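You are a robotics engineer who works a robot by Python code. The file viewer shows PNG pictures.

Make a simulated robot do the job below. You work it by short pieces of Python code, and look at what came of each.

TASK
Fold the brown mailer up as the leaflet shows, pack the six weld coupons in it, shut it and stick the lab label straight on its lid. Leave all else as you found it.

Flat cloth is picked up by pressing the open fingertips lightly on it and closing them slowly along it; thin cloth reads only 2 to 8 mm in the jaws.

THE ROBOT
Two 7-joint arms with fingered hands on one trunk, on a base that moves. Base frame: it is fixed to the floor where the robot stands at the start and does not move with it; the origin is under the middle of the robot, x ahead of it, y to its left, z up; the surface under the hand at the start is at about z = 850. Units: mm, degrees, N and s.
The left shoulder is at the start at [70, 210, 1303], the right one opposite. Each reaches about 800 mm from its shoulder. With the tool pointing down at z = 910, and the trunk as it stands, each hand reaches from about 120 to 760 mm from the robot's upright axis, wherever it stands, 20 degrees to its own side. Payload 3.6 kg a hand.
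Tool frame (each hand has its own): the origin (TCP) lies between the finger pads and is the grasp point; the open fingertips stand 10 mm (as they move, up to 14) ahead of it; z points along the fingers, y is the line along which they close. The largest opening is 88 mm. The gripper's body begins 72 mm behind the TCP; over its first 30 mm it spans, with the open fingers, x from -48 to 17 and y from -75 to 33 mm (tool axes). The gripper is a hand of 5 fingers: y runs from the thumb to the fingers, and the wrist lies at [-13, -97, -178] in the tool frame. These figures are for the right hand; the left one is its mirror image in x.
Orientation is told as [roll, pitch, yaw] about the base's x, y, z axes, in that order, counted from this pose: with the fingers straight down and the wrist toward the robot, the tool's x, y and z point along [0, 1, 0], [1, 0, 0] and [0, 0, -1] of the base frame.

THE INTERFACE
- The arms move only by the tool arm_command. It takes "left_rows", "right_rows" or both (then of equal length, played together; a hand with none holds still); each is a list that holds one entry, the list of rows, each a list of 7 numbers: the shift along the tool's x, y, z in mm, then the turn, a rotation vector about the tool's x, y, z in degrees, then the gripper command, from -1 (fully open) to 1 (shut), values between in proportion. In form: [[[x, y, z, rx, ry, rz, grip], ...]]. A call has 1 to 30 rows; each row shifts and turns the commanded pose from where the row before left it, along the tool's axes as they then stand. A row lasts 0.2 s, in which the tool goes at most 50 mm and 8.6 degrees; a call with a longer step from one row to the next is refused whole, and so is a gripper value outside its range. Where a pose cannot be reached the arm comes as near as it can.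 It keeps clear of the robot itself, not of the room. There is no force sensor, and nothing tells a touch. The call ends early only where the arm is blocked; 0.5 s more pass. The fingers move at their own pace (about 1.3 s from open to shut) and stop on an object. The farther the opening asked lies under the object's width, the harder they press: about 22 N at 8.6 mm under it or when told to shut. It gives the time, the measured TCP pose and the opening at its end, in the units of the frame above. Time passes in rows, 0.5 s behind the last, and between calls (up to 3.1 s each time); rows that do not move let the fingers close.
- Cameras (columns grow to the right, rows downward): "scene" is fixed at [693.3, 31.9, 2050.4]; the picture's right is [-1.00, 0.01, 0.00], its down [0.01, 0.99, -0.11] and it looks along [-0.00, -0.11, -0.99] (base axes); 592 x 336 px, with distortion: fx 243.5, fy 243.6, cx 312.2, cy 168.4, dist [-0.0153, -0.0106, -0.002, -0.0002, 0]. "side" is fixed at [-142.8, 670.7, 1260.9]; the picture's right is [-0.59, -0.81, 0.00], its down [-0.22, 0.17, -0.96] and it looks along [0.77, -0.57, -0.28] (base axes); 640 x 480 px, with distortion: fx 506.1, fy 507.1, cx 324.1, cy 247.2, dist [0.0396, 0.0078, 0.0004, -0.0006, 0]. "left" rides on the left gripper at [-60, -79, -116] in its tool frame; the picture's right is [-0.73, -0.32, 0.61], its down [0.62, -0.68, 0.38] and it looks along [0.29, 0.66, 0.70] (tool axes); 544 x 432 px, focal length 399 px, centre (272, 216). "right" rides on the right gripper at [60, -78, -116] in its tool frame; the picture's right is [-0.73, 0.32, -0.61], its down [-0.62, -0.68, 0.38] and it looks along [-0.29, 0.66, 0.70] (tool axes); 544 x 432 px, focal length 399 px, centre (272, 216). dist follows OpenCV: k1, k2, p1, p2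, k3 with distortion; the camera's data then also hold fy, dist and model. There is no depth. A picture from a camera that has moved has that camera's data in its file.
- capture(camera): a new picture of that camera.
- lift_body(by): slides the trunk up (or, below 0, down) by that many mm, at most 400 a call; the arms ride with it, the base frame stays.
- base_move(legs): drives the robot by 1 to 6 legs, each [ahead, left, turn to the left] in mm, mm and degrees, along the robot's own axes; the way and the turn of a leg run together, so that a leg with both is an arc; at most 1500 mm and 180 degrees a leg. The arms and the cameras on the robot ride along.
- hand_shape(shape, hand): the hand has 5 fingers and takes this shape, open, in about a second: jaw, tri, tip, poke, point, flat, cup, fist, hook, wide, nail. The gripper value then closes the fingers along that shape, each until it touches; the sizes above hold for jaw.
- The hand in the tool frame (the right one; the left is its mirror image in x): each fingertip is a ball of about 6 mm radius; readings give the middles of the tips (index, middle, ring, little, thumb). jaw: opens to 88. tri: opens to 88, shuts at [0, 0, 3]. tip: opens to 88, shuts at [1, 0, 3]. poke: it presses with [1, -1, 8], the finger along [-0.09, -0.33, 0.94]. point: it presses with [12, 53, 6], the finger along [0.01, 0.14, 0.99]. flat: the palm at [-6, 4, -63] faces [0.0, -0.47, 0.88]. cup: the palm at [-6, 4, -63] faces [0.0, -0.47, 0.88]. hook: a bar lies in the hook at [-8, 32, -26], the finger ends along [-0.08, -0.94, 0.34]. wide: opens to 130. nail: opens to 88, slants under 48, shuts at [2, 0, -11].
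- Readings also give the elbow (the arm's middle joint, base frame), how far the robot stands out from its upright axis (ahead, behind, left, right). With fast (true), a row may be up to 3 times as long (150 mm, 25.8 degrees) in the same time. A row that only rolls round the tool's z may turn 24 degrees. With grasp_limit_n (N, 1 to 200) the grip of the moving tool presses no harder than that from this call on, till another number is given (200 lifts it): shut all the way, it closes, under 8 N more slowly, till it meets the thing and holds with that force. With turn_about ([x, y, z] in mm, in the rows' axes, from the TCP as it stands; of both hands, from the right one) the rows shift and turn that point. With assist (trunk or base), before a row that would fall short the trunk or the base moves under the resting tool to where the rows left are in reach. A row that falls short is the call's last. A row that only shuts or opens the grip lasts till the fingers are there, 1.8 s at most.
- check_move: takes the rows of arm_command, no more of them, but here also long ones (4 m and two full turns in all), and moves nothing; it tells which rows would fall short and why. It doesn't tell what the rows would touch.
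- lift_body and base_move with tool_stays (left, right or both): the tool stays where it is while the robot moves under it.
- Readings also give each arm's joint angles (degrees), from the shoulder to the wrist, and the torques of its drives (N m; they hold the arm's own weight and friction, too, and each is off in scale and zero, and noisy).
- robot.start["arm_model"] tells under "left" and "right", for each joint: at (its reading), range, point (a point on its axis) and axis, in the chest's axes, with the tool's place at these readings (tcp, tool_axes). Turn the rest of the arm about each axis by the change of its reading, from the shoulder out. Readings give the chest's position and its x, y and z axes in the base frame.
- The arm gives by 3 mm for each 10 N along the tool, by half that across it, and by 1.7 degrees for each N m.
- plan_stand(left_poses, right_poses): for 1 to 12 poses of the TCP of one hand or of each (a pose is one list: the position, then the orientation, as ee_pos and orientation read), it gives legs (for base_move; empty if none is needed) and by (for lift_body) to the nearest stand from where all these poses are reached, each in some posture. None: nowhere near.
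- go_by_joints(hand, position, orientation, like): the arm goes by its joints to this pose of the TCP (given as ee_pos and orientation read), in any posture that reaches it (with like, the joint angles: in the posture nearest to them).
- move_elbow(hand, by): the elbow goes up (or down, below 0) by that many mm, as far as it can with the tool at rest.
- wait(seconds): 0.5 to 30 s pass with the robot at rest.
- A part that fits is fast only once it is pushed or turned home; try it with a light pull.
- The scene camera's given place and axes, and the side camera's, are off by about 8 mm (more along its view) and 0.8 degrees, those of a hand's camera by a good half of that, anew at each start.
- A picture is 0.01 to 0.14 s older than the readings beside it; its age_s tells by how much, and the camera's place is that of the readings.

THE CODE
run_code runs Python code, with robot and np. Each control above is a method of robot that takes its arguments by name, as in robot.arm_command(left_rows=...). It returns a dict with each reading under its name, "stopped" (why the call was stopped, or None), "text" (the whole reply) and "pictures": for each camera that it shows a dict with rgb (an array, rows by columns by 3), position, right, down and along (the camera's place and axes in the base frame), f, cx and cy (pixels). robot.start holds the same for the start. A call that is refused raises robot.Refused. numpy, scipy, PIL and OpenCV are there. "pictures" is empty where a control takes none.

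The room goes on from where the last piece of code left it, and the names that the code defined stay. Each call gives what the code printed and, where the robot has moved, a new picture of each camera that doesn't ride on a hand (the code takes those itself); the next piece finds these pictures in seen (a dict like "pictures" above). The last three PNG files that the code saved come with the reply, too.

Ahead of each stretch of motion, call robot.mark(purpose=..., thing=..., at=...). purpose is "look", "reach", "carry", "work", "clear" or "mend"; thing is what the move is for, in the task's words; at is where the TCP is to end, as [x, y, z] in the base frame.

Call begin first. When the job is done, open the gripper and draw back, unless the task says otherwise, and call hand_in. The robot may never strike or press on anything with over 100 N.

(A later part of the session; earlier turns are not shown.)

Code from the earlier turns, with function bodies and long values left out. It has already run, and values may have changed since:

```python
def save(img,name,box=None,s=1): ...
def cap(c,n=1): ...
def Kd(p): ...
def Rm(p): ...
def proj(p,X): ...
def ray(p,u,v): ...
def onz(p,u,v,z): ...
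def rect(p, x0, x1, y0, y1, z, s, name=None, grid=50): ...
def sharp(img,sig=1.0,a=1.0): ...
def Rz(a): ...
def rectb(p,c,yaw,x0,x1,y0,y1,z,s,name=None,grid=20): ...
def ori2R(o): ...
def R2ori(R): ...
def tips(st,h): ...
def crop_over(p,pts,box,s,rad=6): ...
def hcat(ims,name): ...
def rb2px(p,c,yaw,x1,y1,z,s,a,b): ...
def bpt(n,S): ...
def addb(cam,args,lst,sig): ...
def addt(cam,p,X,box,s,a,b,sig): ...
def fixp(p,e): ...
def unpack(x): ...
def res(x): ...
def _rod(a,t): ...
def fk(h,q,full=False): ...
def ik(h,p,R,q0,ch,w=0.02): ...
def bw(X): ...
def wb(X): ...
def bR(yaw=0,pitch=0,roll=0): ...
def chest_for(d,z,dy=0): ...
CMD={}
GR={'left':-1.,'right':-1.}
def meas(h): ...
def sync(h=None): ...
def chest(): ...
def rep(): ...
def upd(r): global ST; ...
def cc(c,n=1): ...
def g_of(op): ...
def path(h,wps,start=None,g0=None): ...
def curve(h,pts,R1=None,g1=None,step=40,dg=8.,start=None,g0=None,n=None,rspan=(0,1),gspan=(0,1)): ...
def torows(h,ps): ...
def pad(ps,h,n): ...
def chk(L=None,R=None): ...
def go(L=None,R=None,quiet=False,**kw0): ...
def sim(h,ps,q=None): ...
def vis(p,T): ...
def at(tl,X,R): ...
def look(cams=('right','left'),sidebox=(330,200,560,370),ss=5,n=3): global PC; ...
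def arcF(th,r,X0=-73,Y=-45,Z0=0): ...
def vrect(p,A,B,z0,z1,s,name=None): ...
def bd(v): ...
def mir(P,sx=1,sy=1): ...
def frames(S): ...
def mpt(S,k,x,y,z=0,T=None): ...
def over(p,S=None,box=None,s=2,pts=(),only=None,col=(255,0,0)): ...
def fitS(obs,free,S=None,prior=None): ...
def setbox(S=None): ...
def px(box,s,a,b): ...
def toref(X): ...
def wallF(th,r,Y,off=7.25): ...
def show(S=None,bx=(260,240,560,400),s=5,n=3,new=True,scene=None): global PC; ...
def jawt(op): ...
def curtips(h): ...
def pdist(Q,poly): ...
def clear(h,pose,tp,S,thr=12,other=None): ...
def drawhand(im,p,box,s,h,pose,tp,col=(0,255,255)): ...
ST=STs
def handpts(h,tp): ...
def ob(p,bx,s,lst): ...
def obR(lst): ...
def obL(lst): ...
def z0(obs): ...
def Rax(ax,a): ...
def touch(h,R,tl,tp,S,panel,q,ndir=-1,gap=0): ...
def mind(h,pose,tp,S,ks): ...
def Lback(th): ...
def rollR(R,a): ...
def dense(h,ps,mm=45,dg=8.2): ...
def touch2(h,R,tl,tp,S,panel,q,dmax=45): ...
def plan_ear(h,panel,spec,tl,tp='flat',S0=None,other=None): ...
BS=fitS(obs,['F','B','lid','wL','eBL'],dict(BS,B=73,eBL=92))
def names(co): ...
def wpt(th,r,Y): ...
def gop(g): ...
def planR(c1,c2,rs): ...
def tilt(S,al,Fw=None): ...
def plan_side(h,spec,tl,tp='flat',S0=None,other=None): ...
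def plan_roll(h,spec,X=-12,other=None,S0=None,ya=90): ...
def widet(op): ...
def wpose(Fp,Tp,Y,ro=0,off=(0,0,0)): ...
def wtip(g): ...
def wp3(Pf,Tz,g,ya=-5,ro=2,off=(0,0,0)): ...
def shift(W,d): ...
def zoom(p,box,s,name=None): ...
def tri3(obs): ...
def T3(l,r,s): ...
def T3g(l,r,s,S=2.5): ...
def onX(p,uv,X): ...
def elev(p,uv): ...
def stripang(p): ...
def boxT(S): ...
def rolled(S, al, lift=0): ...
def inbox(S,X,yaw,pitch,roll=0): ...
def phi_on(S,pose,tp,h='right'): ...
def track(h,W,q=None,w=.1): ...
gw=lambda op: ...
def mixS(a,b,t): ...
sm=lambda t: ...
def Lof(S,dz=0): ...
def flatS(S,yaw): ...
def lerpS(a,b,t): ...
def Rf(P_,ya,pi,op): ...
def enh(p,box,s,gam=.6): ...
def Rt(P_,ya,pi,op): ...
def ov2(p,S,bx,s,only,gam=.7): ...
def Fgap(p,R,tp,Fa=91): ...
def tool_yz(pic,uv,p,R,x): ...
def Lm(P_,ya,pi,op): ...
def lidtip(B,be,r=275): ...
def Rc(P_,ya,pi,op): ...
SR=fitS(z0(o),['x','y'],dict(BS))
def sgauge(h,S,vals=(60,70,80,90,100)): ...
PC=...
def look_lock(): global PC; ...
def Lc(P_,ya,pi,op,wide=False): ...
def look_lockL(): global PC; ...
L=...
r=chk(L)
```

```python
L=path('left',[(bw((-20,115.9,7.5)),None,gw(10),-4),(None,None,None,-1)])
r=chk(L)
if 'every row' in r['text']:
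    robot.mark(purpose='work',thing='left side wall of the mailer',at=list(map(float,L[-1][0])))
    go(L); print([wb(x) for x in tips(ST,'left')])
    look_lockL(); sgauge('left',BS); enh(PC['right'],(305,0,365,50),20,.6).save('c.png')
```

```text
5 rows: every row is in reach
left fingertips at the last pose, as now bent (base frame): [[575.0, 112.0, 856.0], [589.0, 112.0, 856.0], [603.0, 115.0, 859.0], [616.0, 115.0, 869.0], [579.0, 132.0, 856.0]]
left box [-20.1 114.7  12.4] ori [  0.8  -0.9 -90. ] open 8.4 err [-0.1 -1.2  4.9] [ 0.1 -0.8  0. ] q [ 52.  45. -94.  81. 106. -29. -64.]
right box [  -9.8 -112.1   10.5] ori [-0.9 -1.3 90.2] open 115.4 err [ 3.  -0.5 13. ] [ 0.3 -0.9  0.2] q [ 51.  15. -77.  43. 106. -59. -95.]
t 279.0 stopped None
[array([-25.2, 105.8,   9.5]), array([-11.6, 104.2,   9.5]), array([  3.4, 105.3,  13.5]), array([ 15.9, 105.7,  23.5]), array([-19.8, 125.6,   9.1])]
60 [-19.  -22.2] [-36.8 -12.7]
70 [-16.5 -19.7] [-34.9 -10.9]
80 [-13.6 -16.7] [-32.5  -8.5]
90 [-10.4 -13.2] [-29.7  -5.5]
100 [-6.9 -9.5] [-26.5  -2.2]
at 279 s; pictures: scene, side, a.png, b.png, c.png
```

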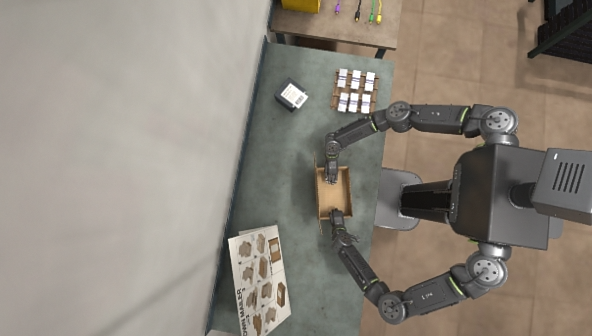

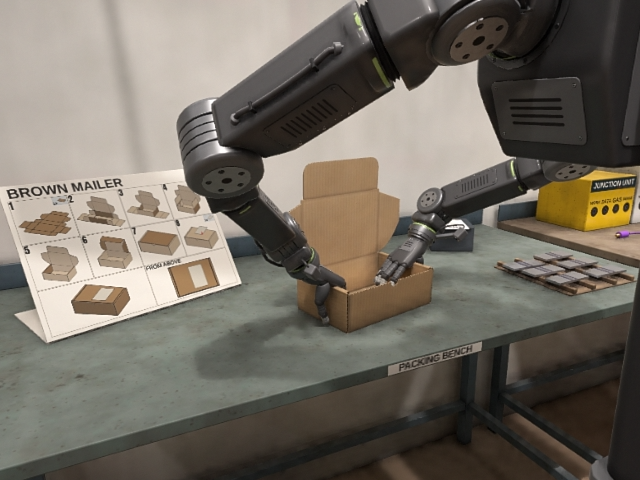

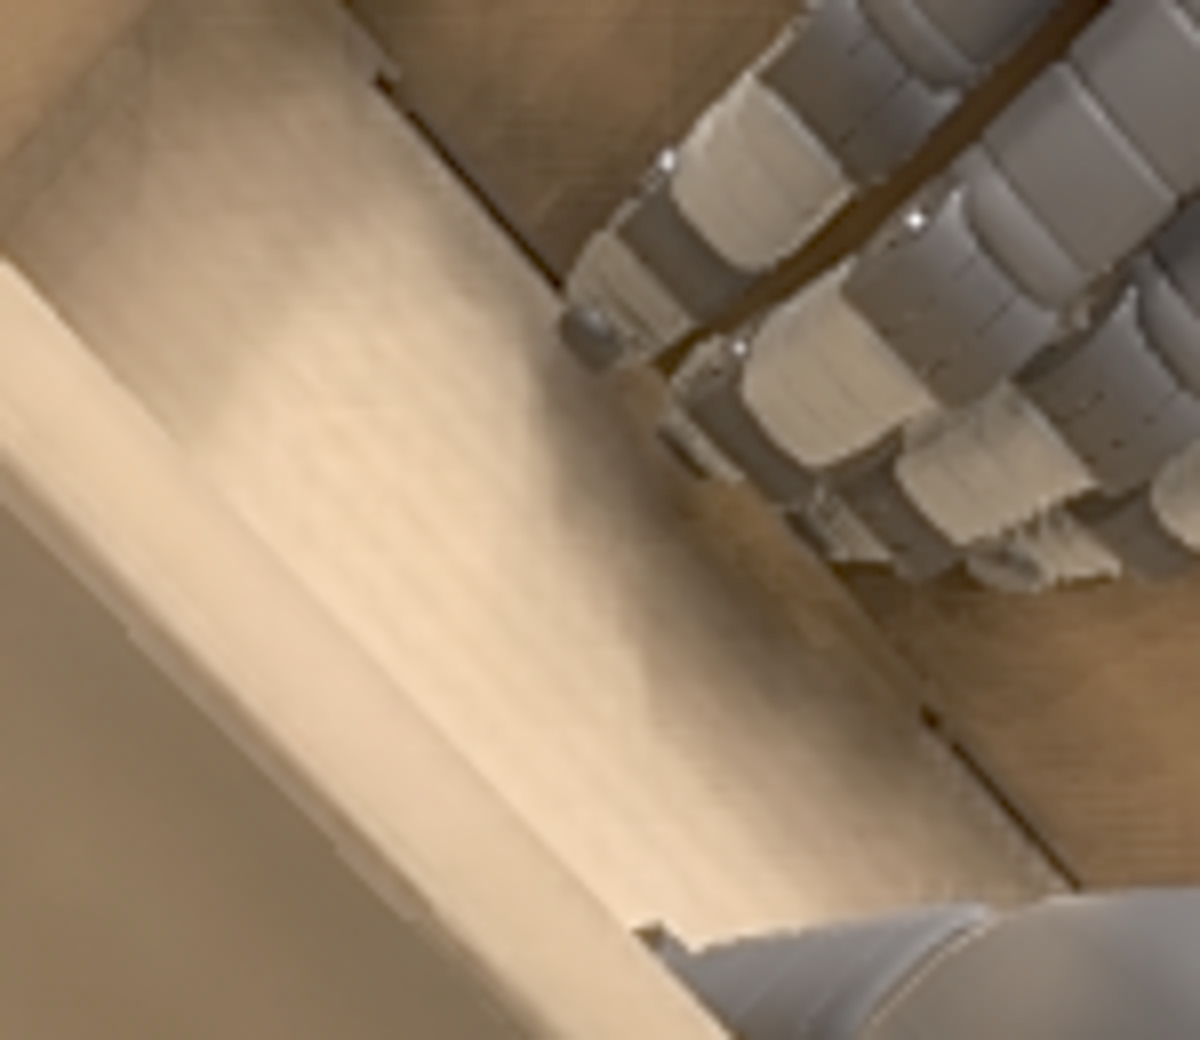

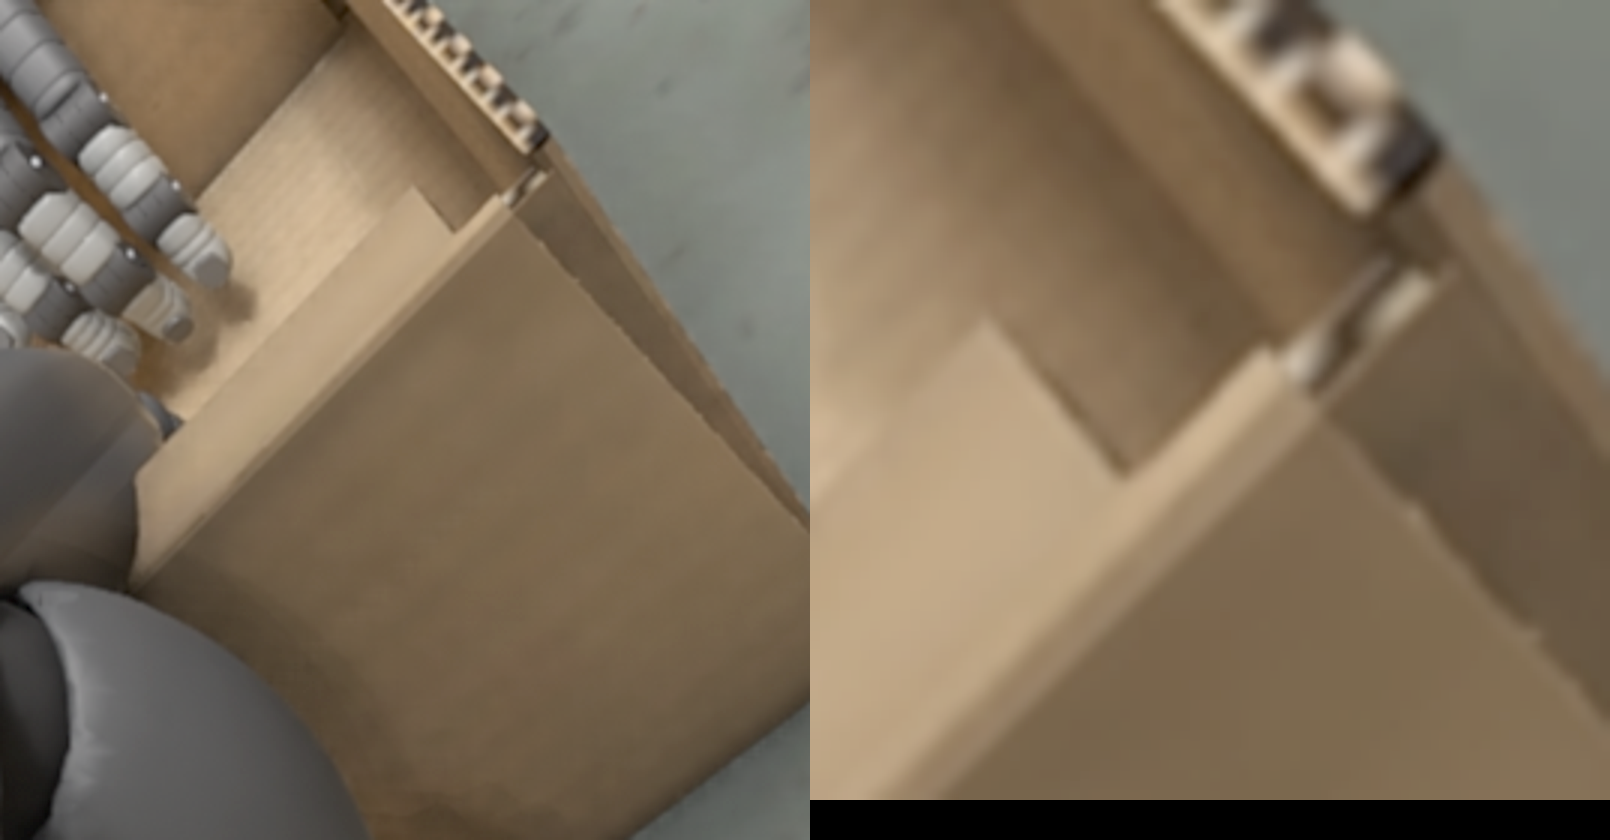

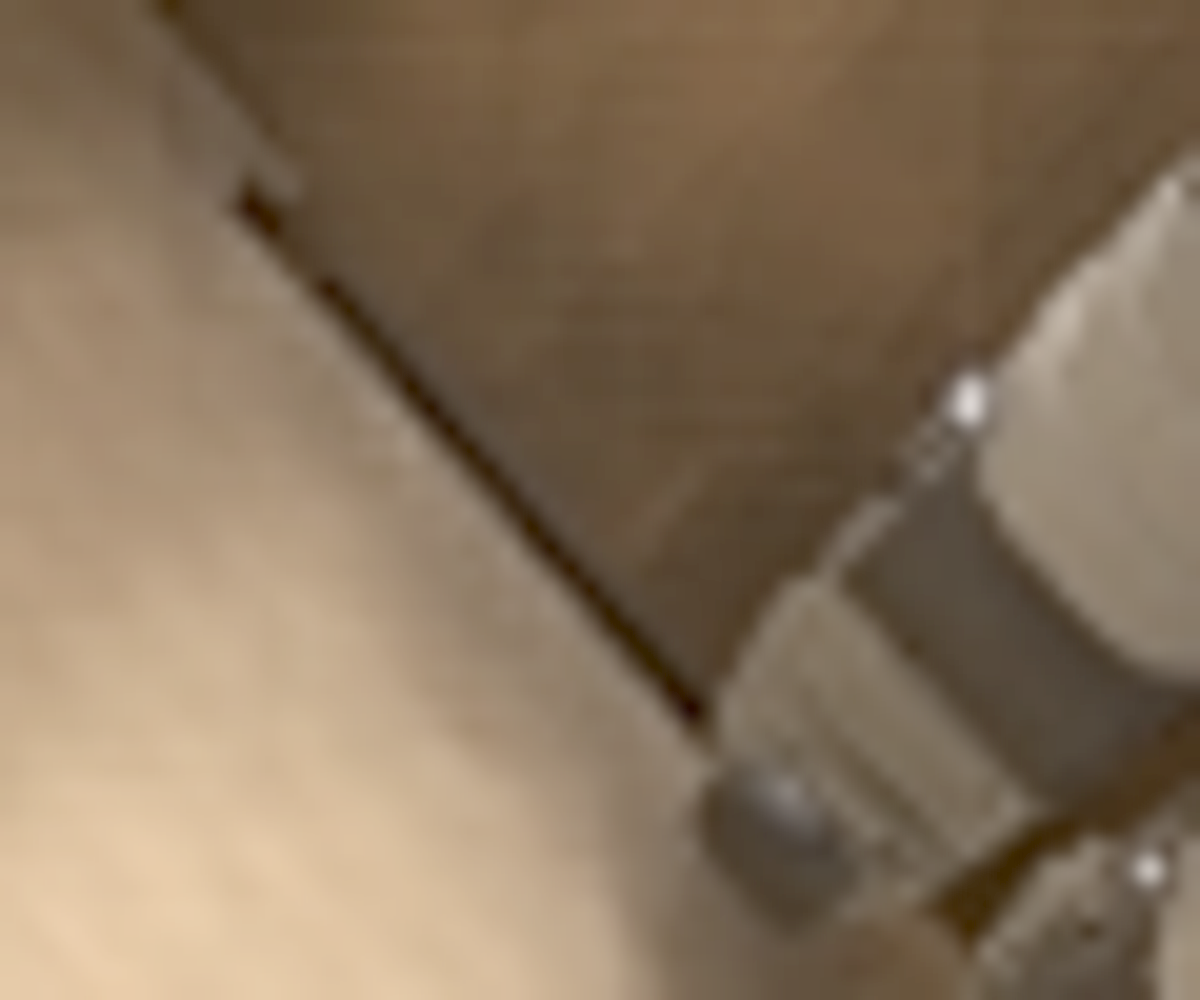

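```python
RL=bR(-90,-6.5)
L=path('left',[(bw((-20,115.9,14.5)),bR(-90,-3.5),gw(10),-1),(bw((-20,116.2,14.5)),RL,None,-1),(bw((-20,116.6,6.5)),None,None,-3),(None,None,None,-1)])
r=chk(L)
if 'every row' in r['text']:
    robot.mark(purpose='work',thing='left side wall of the mailer',at=list(map(float,L[-1][0])))
    go(L); print([wb(x) for x in tips(ST,'left')])
    look_lockL(); sgauge('left',BS); enh(PC['right'],(305,0,365,50),20,.6).save('c.png')
    hcat([enh(PC['left'],(130,0,400,280),3,.7),enh(PC['left'],(235,0,315,80),10,.7)],'b.png')
```

```text
6 rows: every row is in reach
left fingertips at the last pose, as now bent (base frame): [[575.0, 114.0, 856.0], [589.0, 113.0, 856.0], [603.0, 115.0, 859.0], [616.0, 117.0, 868.0], [580.0, 134.0, 853.0]]
left box [-19.4 112.7  12.2] ori [  1.   -5.9 -90.5] open 8.7 err [ 0.6 -3.9  5.7] [ 0.6 -1.  -0.4] q [ 47.  46. -87.  79. 114. -31. -76.]
right box [ -11.3 -111.9    8.4] ori [-0.9 -1.3 90.3] open 115.4 err [ 1.5 -0.3 10.9] [ 0.3 -0.9  0.3] q [ 51.  15. -78.  43. 106. -59. -94.]
t 280.8 stopped None
[array([-24.6, 103.7,  10. ]), array([-11. , 102. ,  10.2]), array([  3.6, 102.3,  13.5]), array([ 16.5, 104.4,  24.2]), array([-19.8, 124.1,   8. ])]
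60 [-17.3 -20. ] [-34.3 -10.7]
70 [-14.6 -17.3] [-32.2  -8.6]
80 [-11.6 -14.2] [-29.5  -6. ]
90 [ -8.3 -10.8] [-26.6  -3. ]
100 [-4.8 -7.1] [-23.3   0.4]
at 281 s; pictures: scene, side, a.png, c.png, b.png
```

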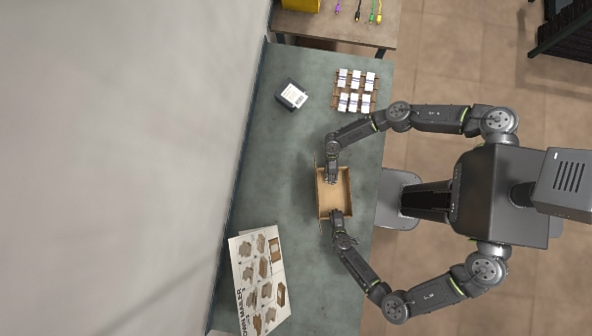

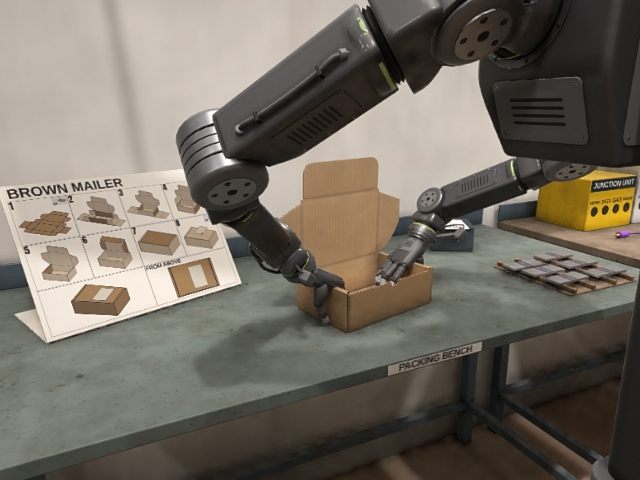

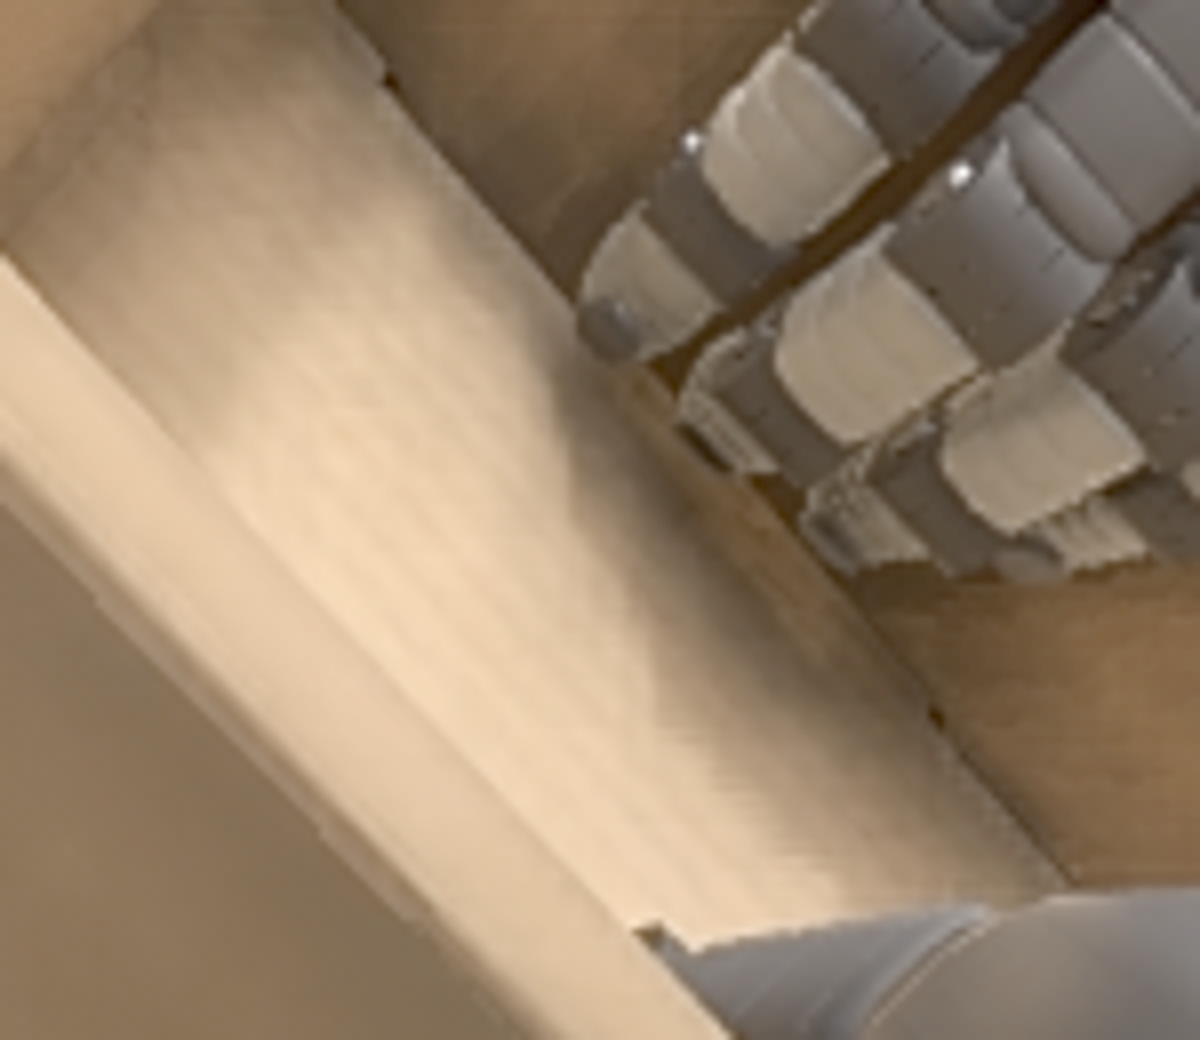

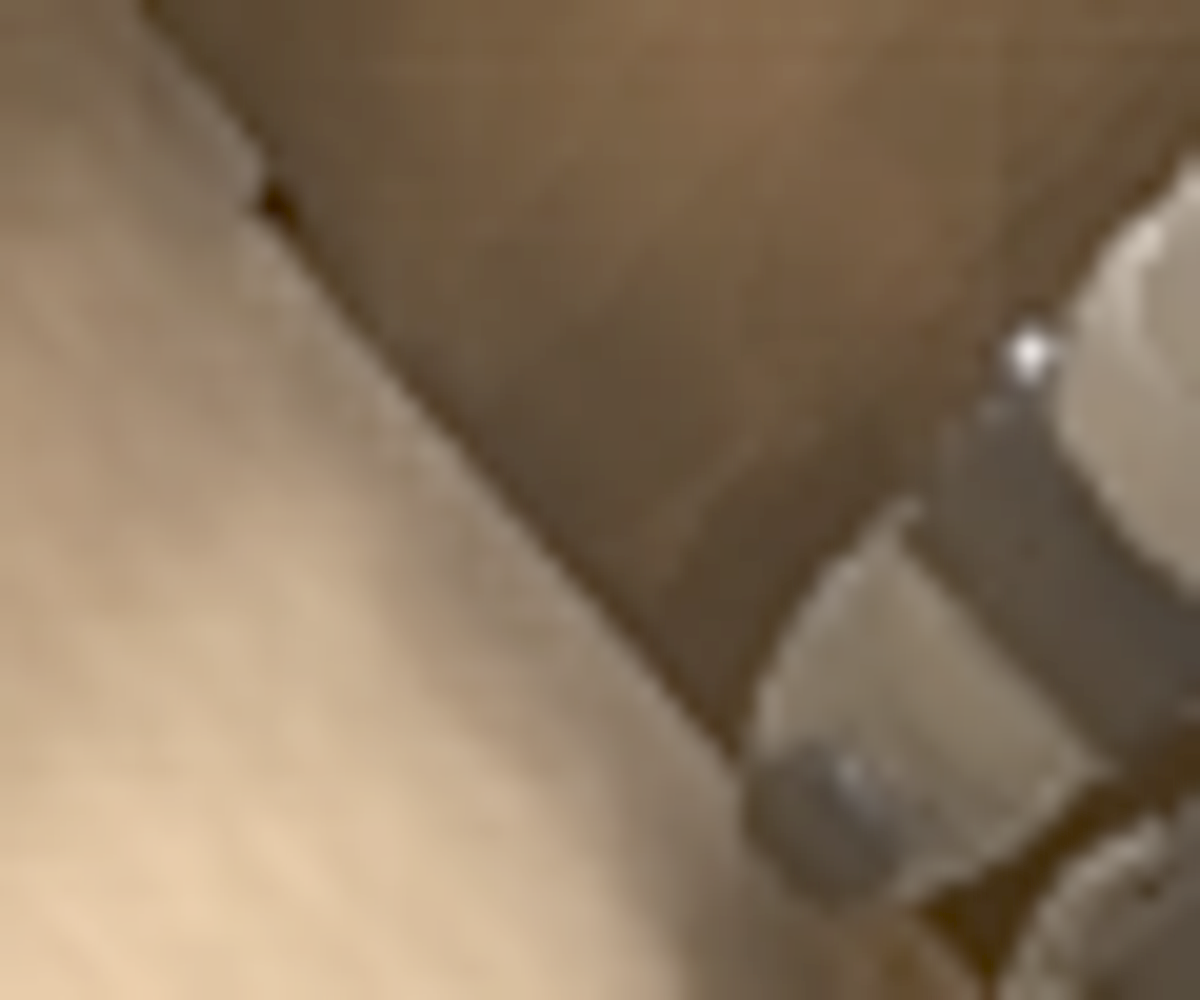

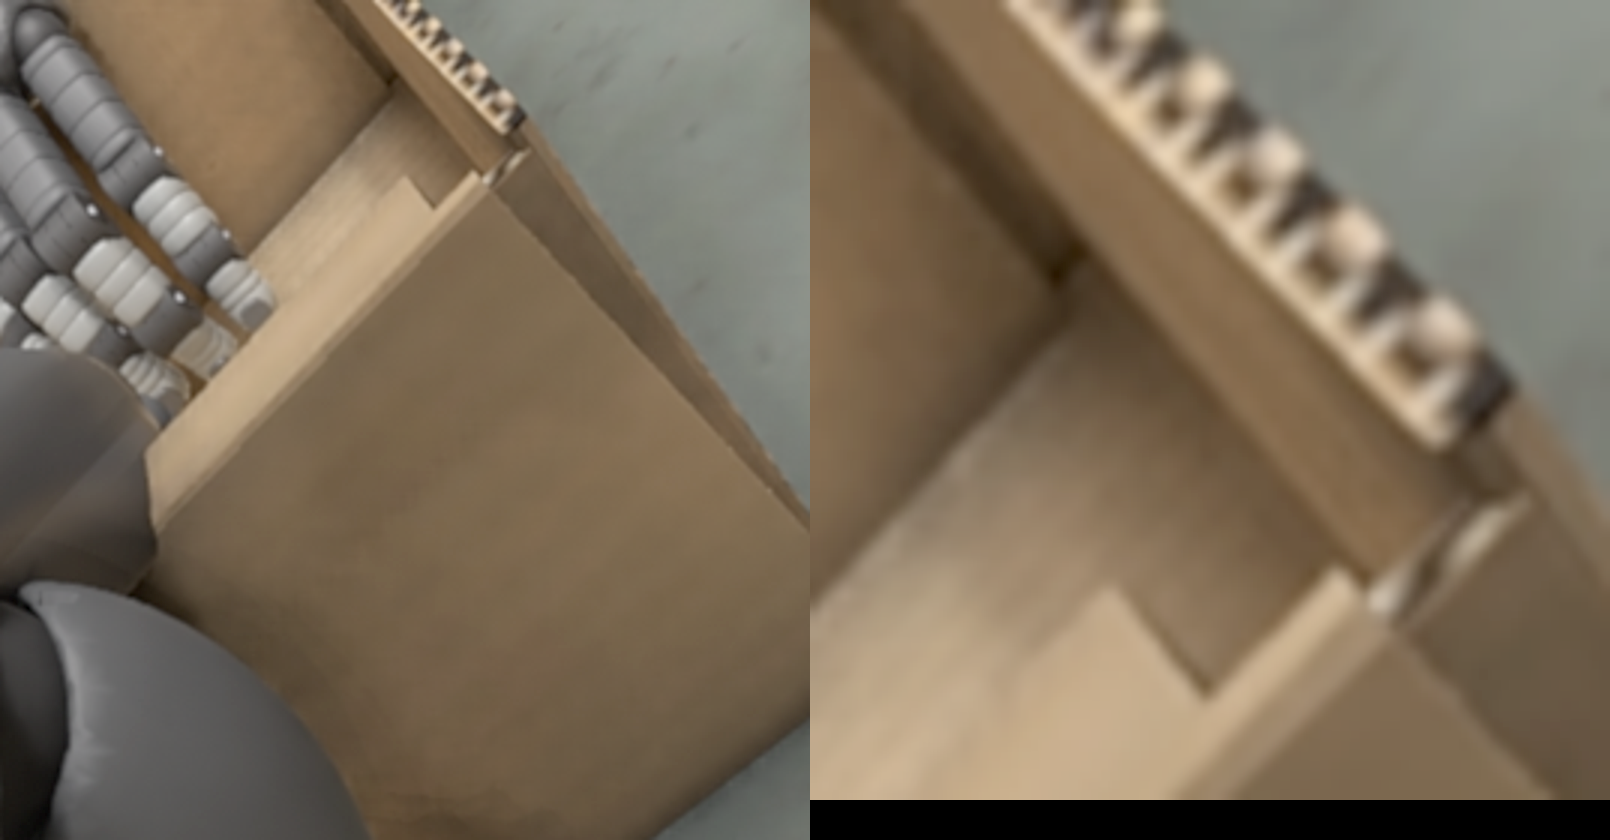

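```python
RL=bR(-90,-2)
L=path('left',[(bw((-20,116,7.5)),RL,gw(28),-2),(bw((-20,116,7)),None,gw(116),-3),(bw((-20,116.3,-2.5)),None,None,-3),(None,None,None,-1)])
r=chk(L)
if 'every row' in r['text']:
    robot.mark(purpose='work',thing='left side wall of the mailer',at=list(map(float,L[-1][0])))
    go(L); print([wb(x) for x in tips(ST,'left')])
    look_lockL(); sgauge('left',BS); enh(PC['right'],(305,0,365,50),20,.6).save('c.png')
    hcat([enh(PC['left'],(130,0,400,280),3,.7),enh(PC['left'],(235,10,315,90),10,.7)],'b.png')
```

```text
9 rows: every row is in reach
left fingertips at the last pose, as now bent (base frame): [[575.0, 113.0, 846.0], [589.0, 113.0, 846.0], [603.0, 114.0, 849.0], [616.0, 116.0, 859.0], [580.0, 135.0, 845.0]]
left box [-18.4 113.4   9.8] ori [  1.8  -2.5 -90.2] open 109.7 err [ 1.6 -2.9 12.3] [-0.5 -1.8 -0.1] q [ 51.  45. -93.  80. 110. -28. -70.]
right box [ -12.6 -112.5    9.7] ori [-0.6 -1.2 90.2] open 115.4 err [ 0.2 -0.9 12.2] [ 0.2 -0.6  0.2] q [ 51.  14. -77.  42. 106. -59. -95.]
t 293.5 stopped None
[array([-23.9,  50.9,  17.6]), array([-9.7, 49.5, 18.8]), array([ 4.9, 49. , 21.5]), array([17.6, 54.8, 39.9]), array([-18.8, 177.7,  13.8])]
60 [-19.2 -21.9] [-37.3 -11.7]
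70 [-16.3 -19.2] [-35.   -9.6]
80 [-13.1 -15.9] [-32.3  -6.9]
90 [ -9.5 -12.3] [-29.1  -3.7]
100 [-5.8 -8.4] [-25.6  -0.2]
at 305 s; pictures: scene, side, a.png, c.png, b.png
```

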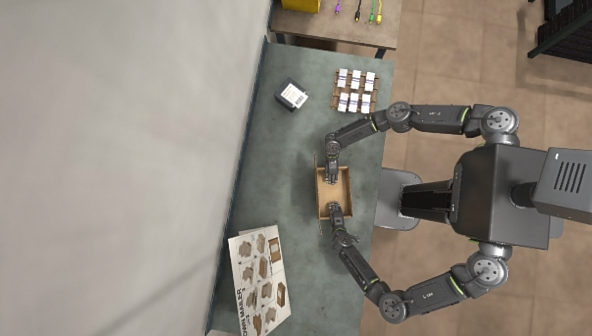

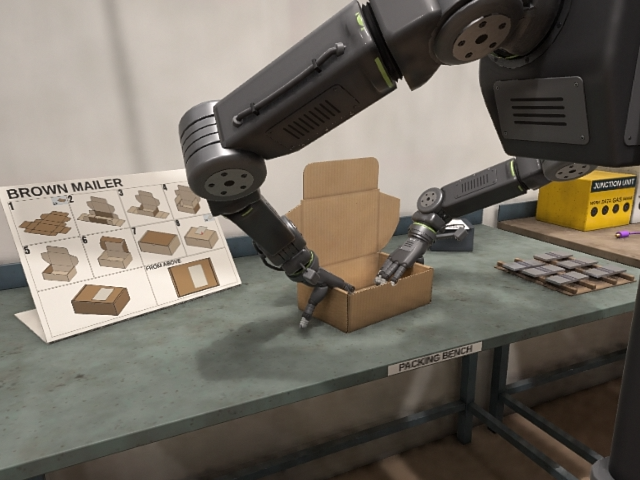

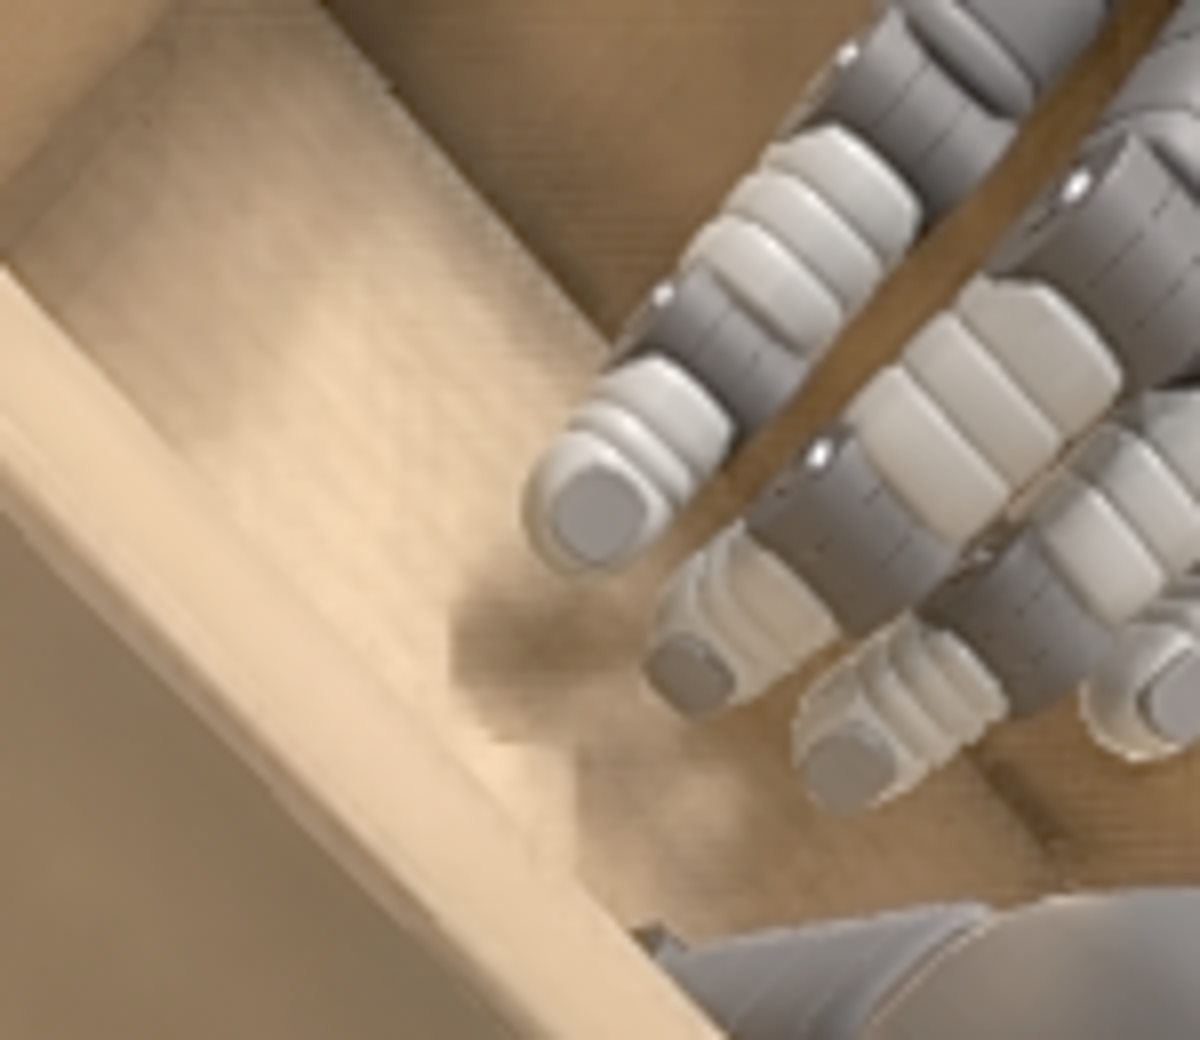

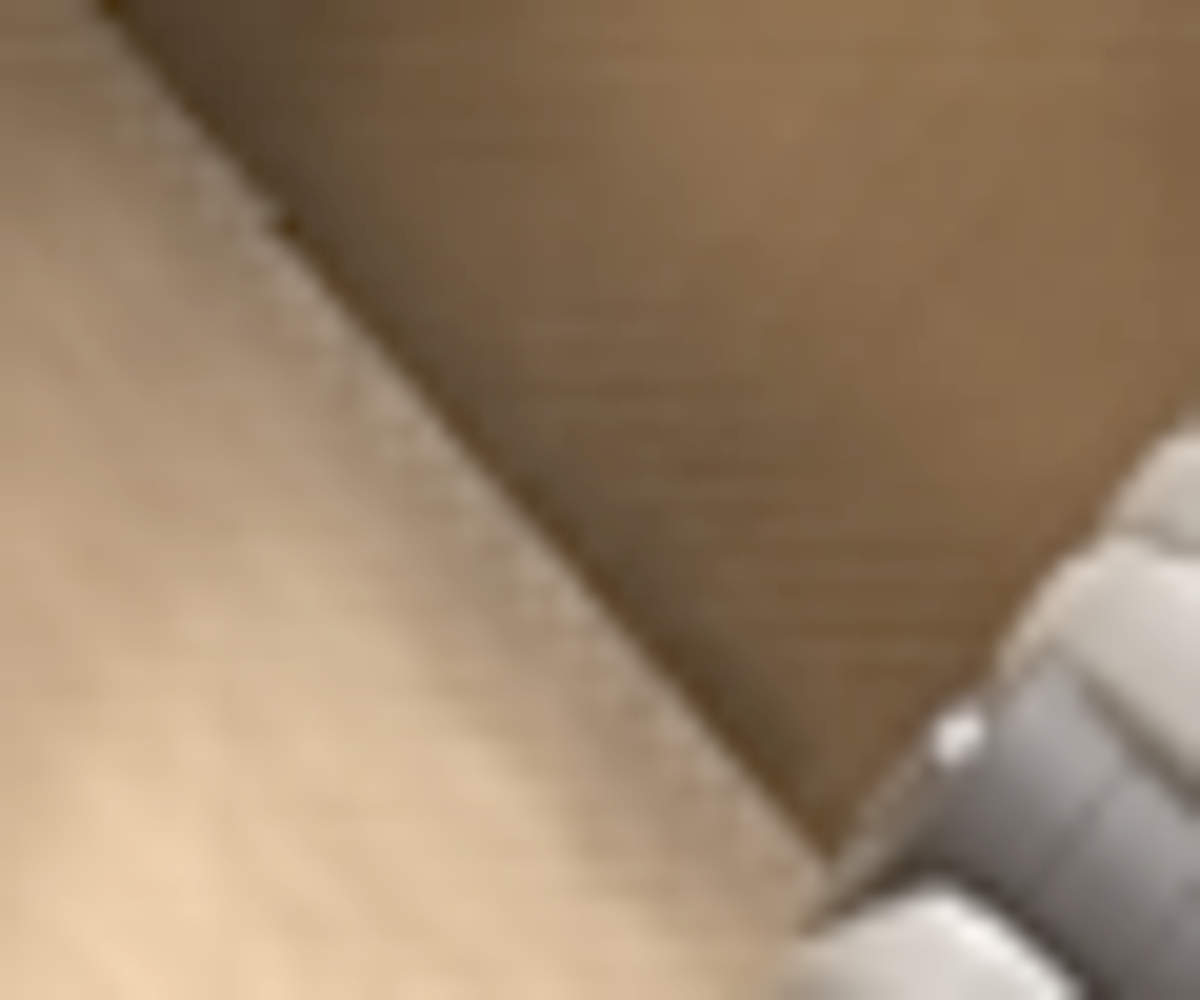

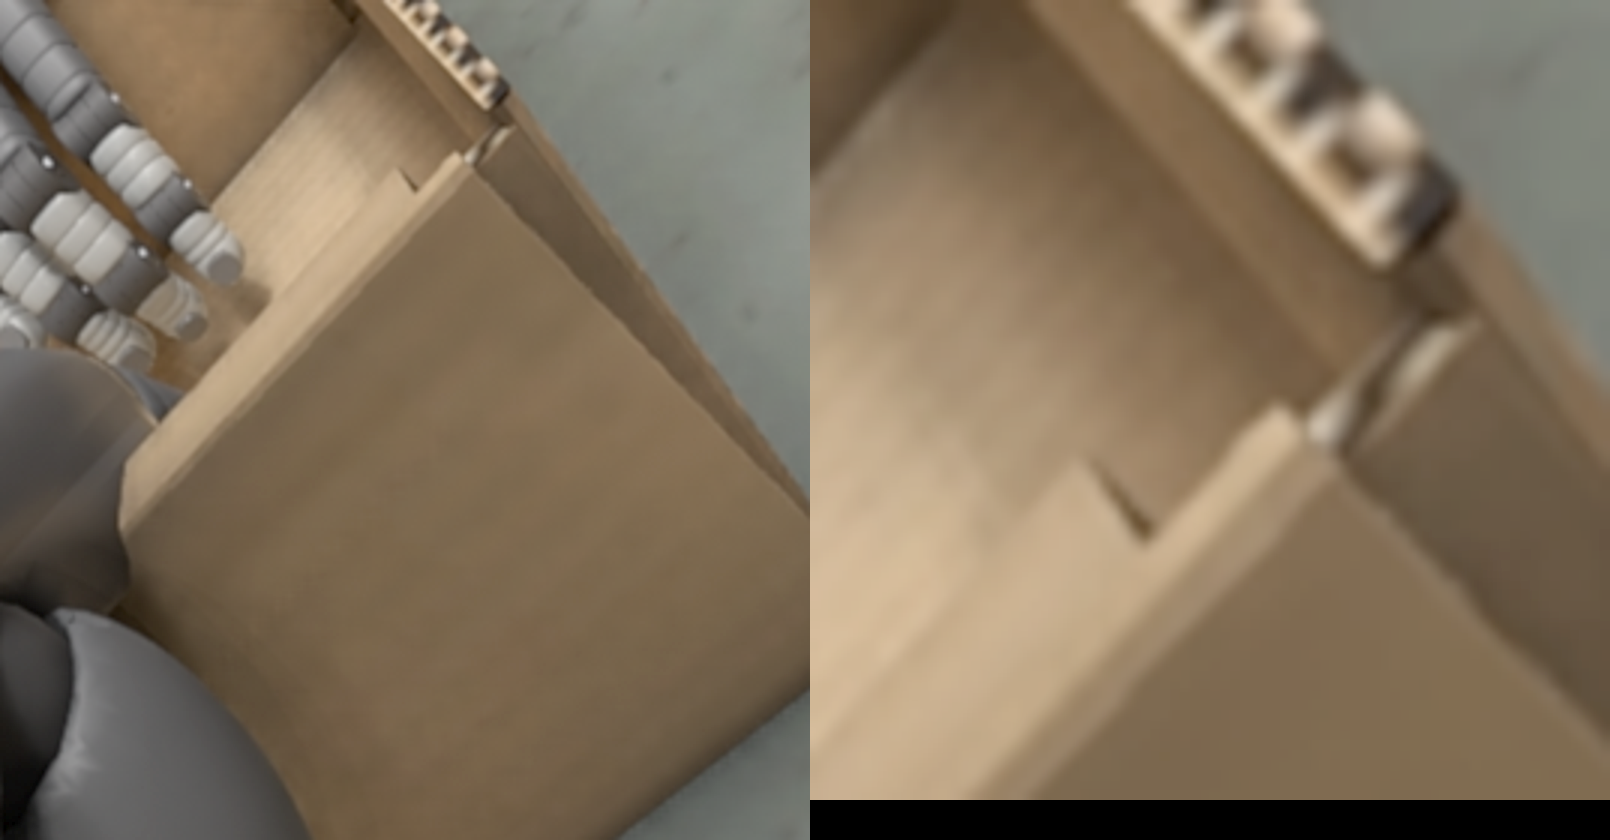

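```python
BS.update(F=85.3,sL=92,iL=90,sR=92,iR=90)
show(BS,(290,130,530,350),5,scene=(290,90,420,240))
rep()
```

```text
left box [-18.4 113.4   9.8] ori [  1.8  -2.5 -90.2] open 109.7 err [ 1.6 -2.9 12.3] [-0.5 -1.8 -0.1] q [ 51.  45. -93.  80. 110. -28. -70.]
right box [ -12.6 -112.5    9.7] ori [-0.6 -1.2 90.2] open 115.4 err [ 0.2 -0.9 12.2] [ 0.2 -0.6  0.2] q [ 51.  14. -77.  42. 106. -59. -95.]
t 293.5 stopped None
at 311 s; pictures: a.png, b.png, c.png
```

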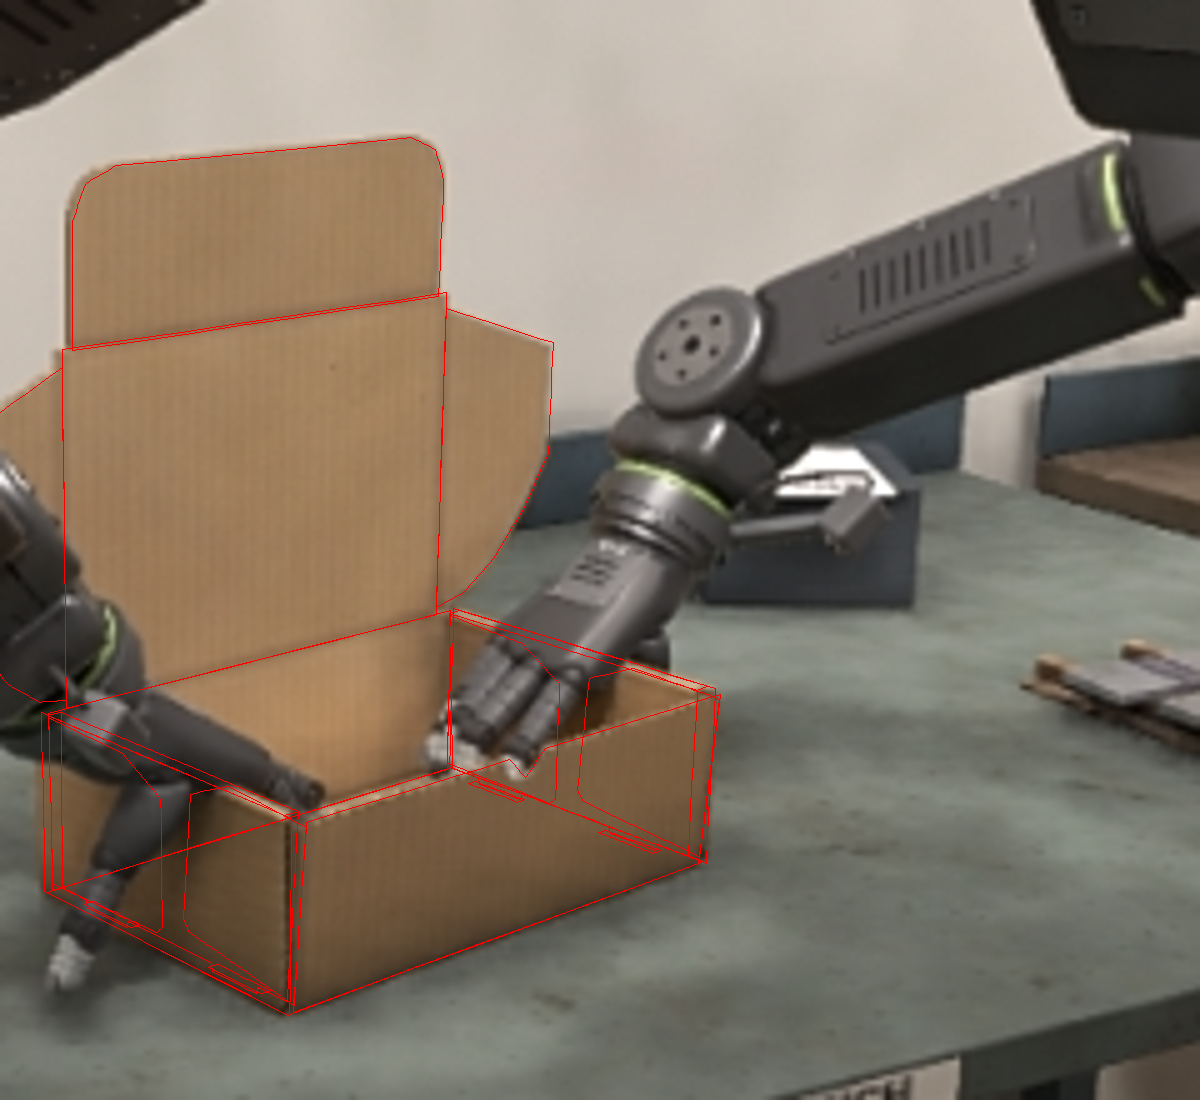

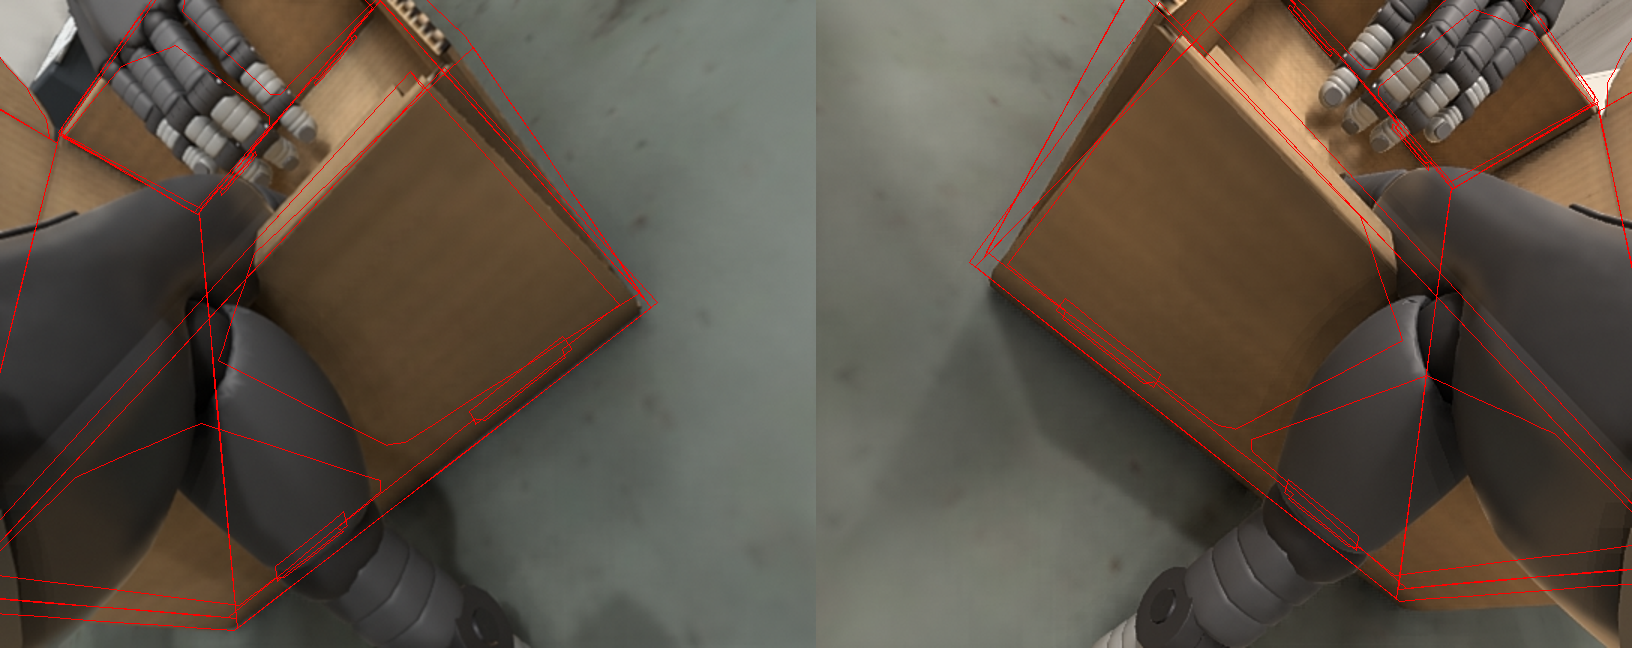

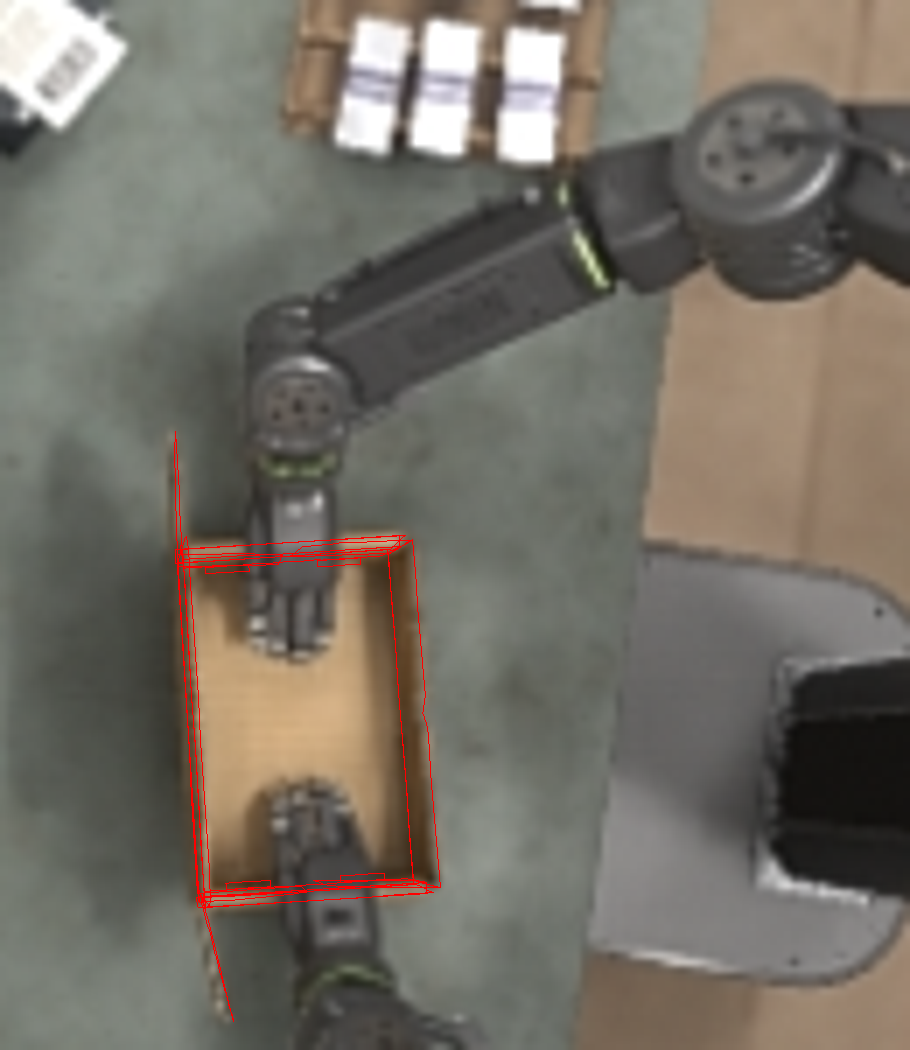

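```python
pL=wb(CMD['left'][0]); pR=wb(CMD['right'][0])
WL=path('left',[(bw(pL+[0,0,9]),None,None,-2),(bw(pL+[0,0,19]),None,None,-6),(bw(pL+[0,0,30]),None,None,-2)])
WR=path('right',[(bw(pR+[0,0,9]),None,None,-2),(bw(pR+[0,0,19]),None,None,-6),(bw(pR+[0,0,30]),None,None,-2)])
r=chk(WL,WR)
if 'every row' in r['text']:
    robot.mark(purpose='clear',thing='mailer side walls',at=[float(v) for v in WR[-1][0]])
    go(WL,WR)
    show(BS,(290,130,530,350),5,scene=(290,90,420,240))
```

```text
10 rows: every row is in reach
left fingertips at the last pose, as now bent (base frame): [[578.0, 59.0, 886.0], [592.0, 59.0, 887.0], [607.0, 60.0, 889.0], [619.0, 65.0, 907.0], [577.0, 187.0, 883.0]]
right fingertips at the last pose, as now bent (base frame): [[588.0, -44.0, 887.0], [602.0, -42.0, 887.0], [617.0, -42.0, 890.0], [630.0, -45.0, 907.0], [598.0, -171.0, 885.0]]
left box [-21.  114.5  27.7] ori [  0.1  -2.2 -90. ] open 109.6 err [-1.  -1.8  0.2] [-0.2 -0.1  0. ] q [ 54.  48. -95.  85. 107. -29. -64.]
right box [ -13.7 -113.3   29.4] ori [ 0.4 -1.2 90.1] open 115.4 err [-0.9 -1.7  1.9] [0.2 0.4 0.1] q [ 54.  20. -81.  52. 106. -58. -88.]
t 317.1 stopped None
at 322 s; pictures: scene, side, a.png, b.png, c.png
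```

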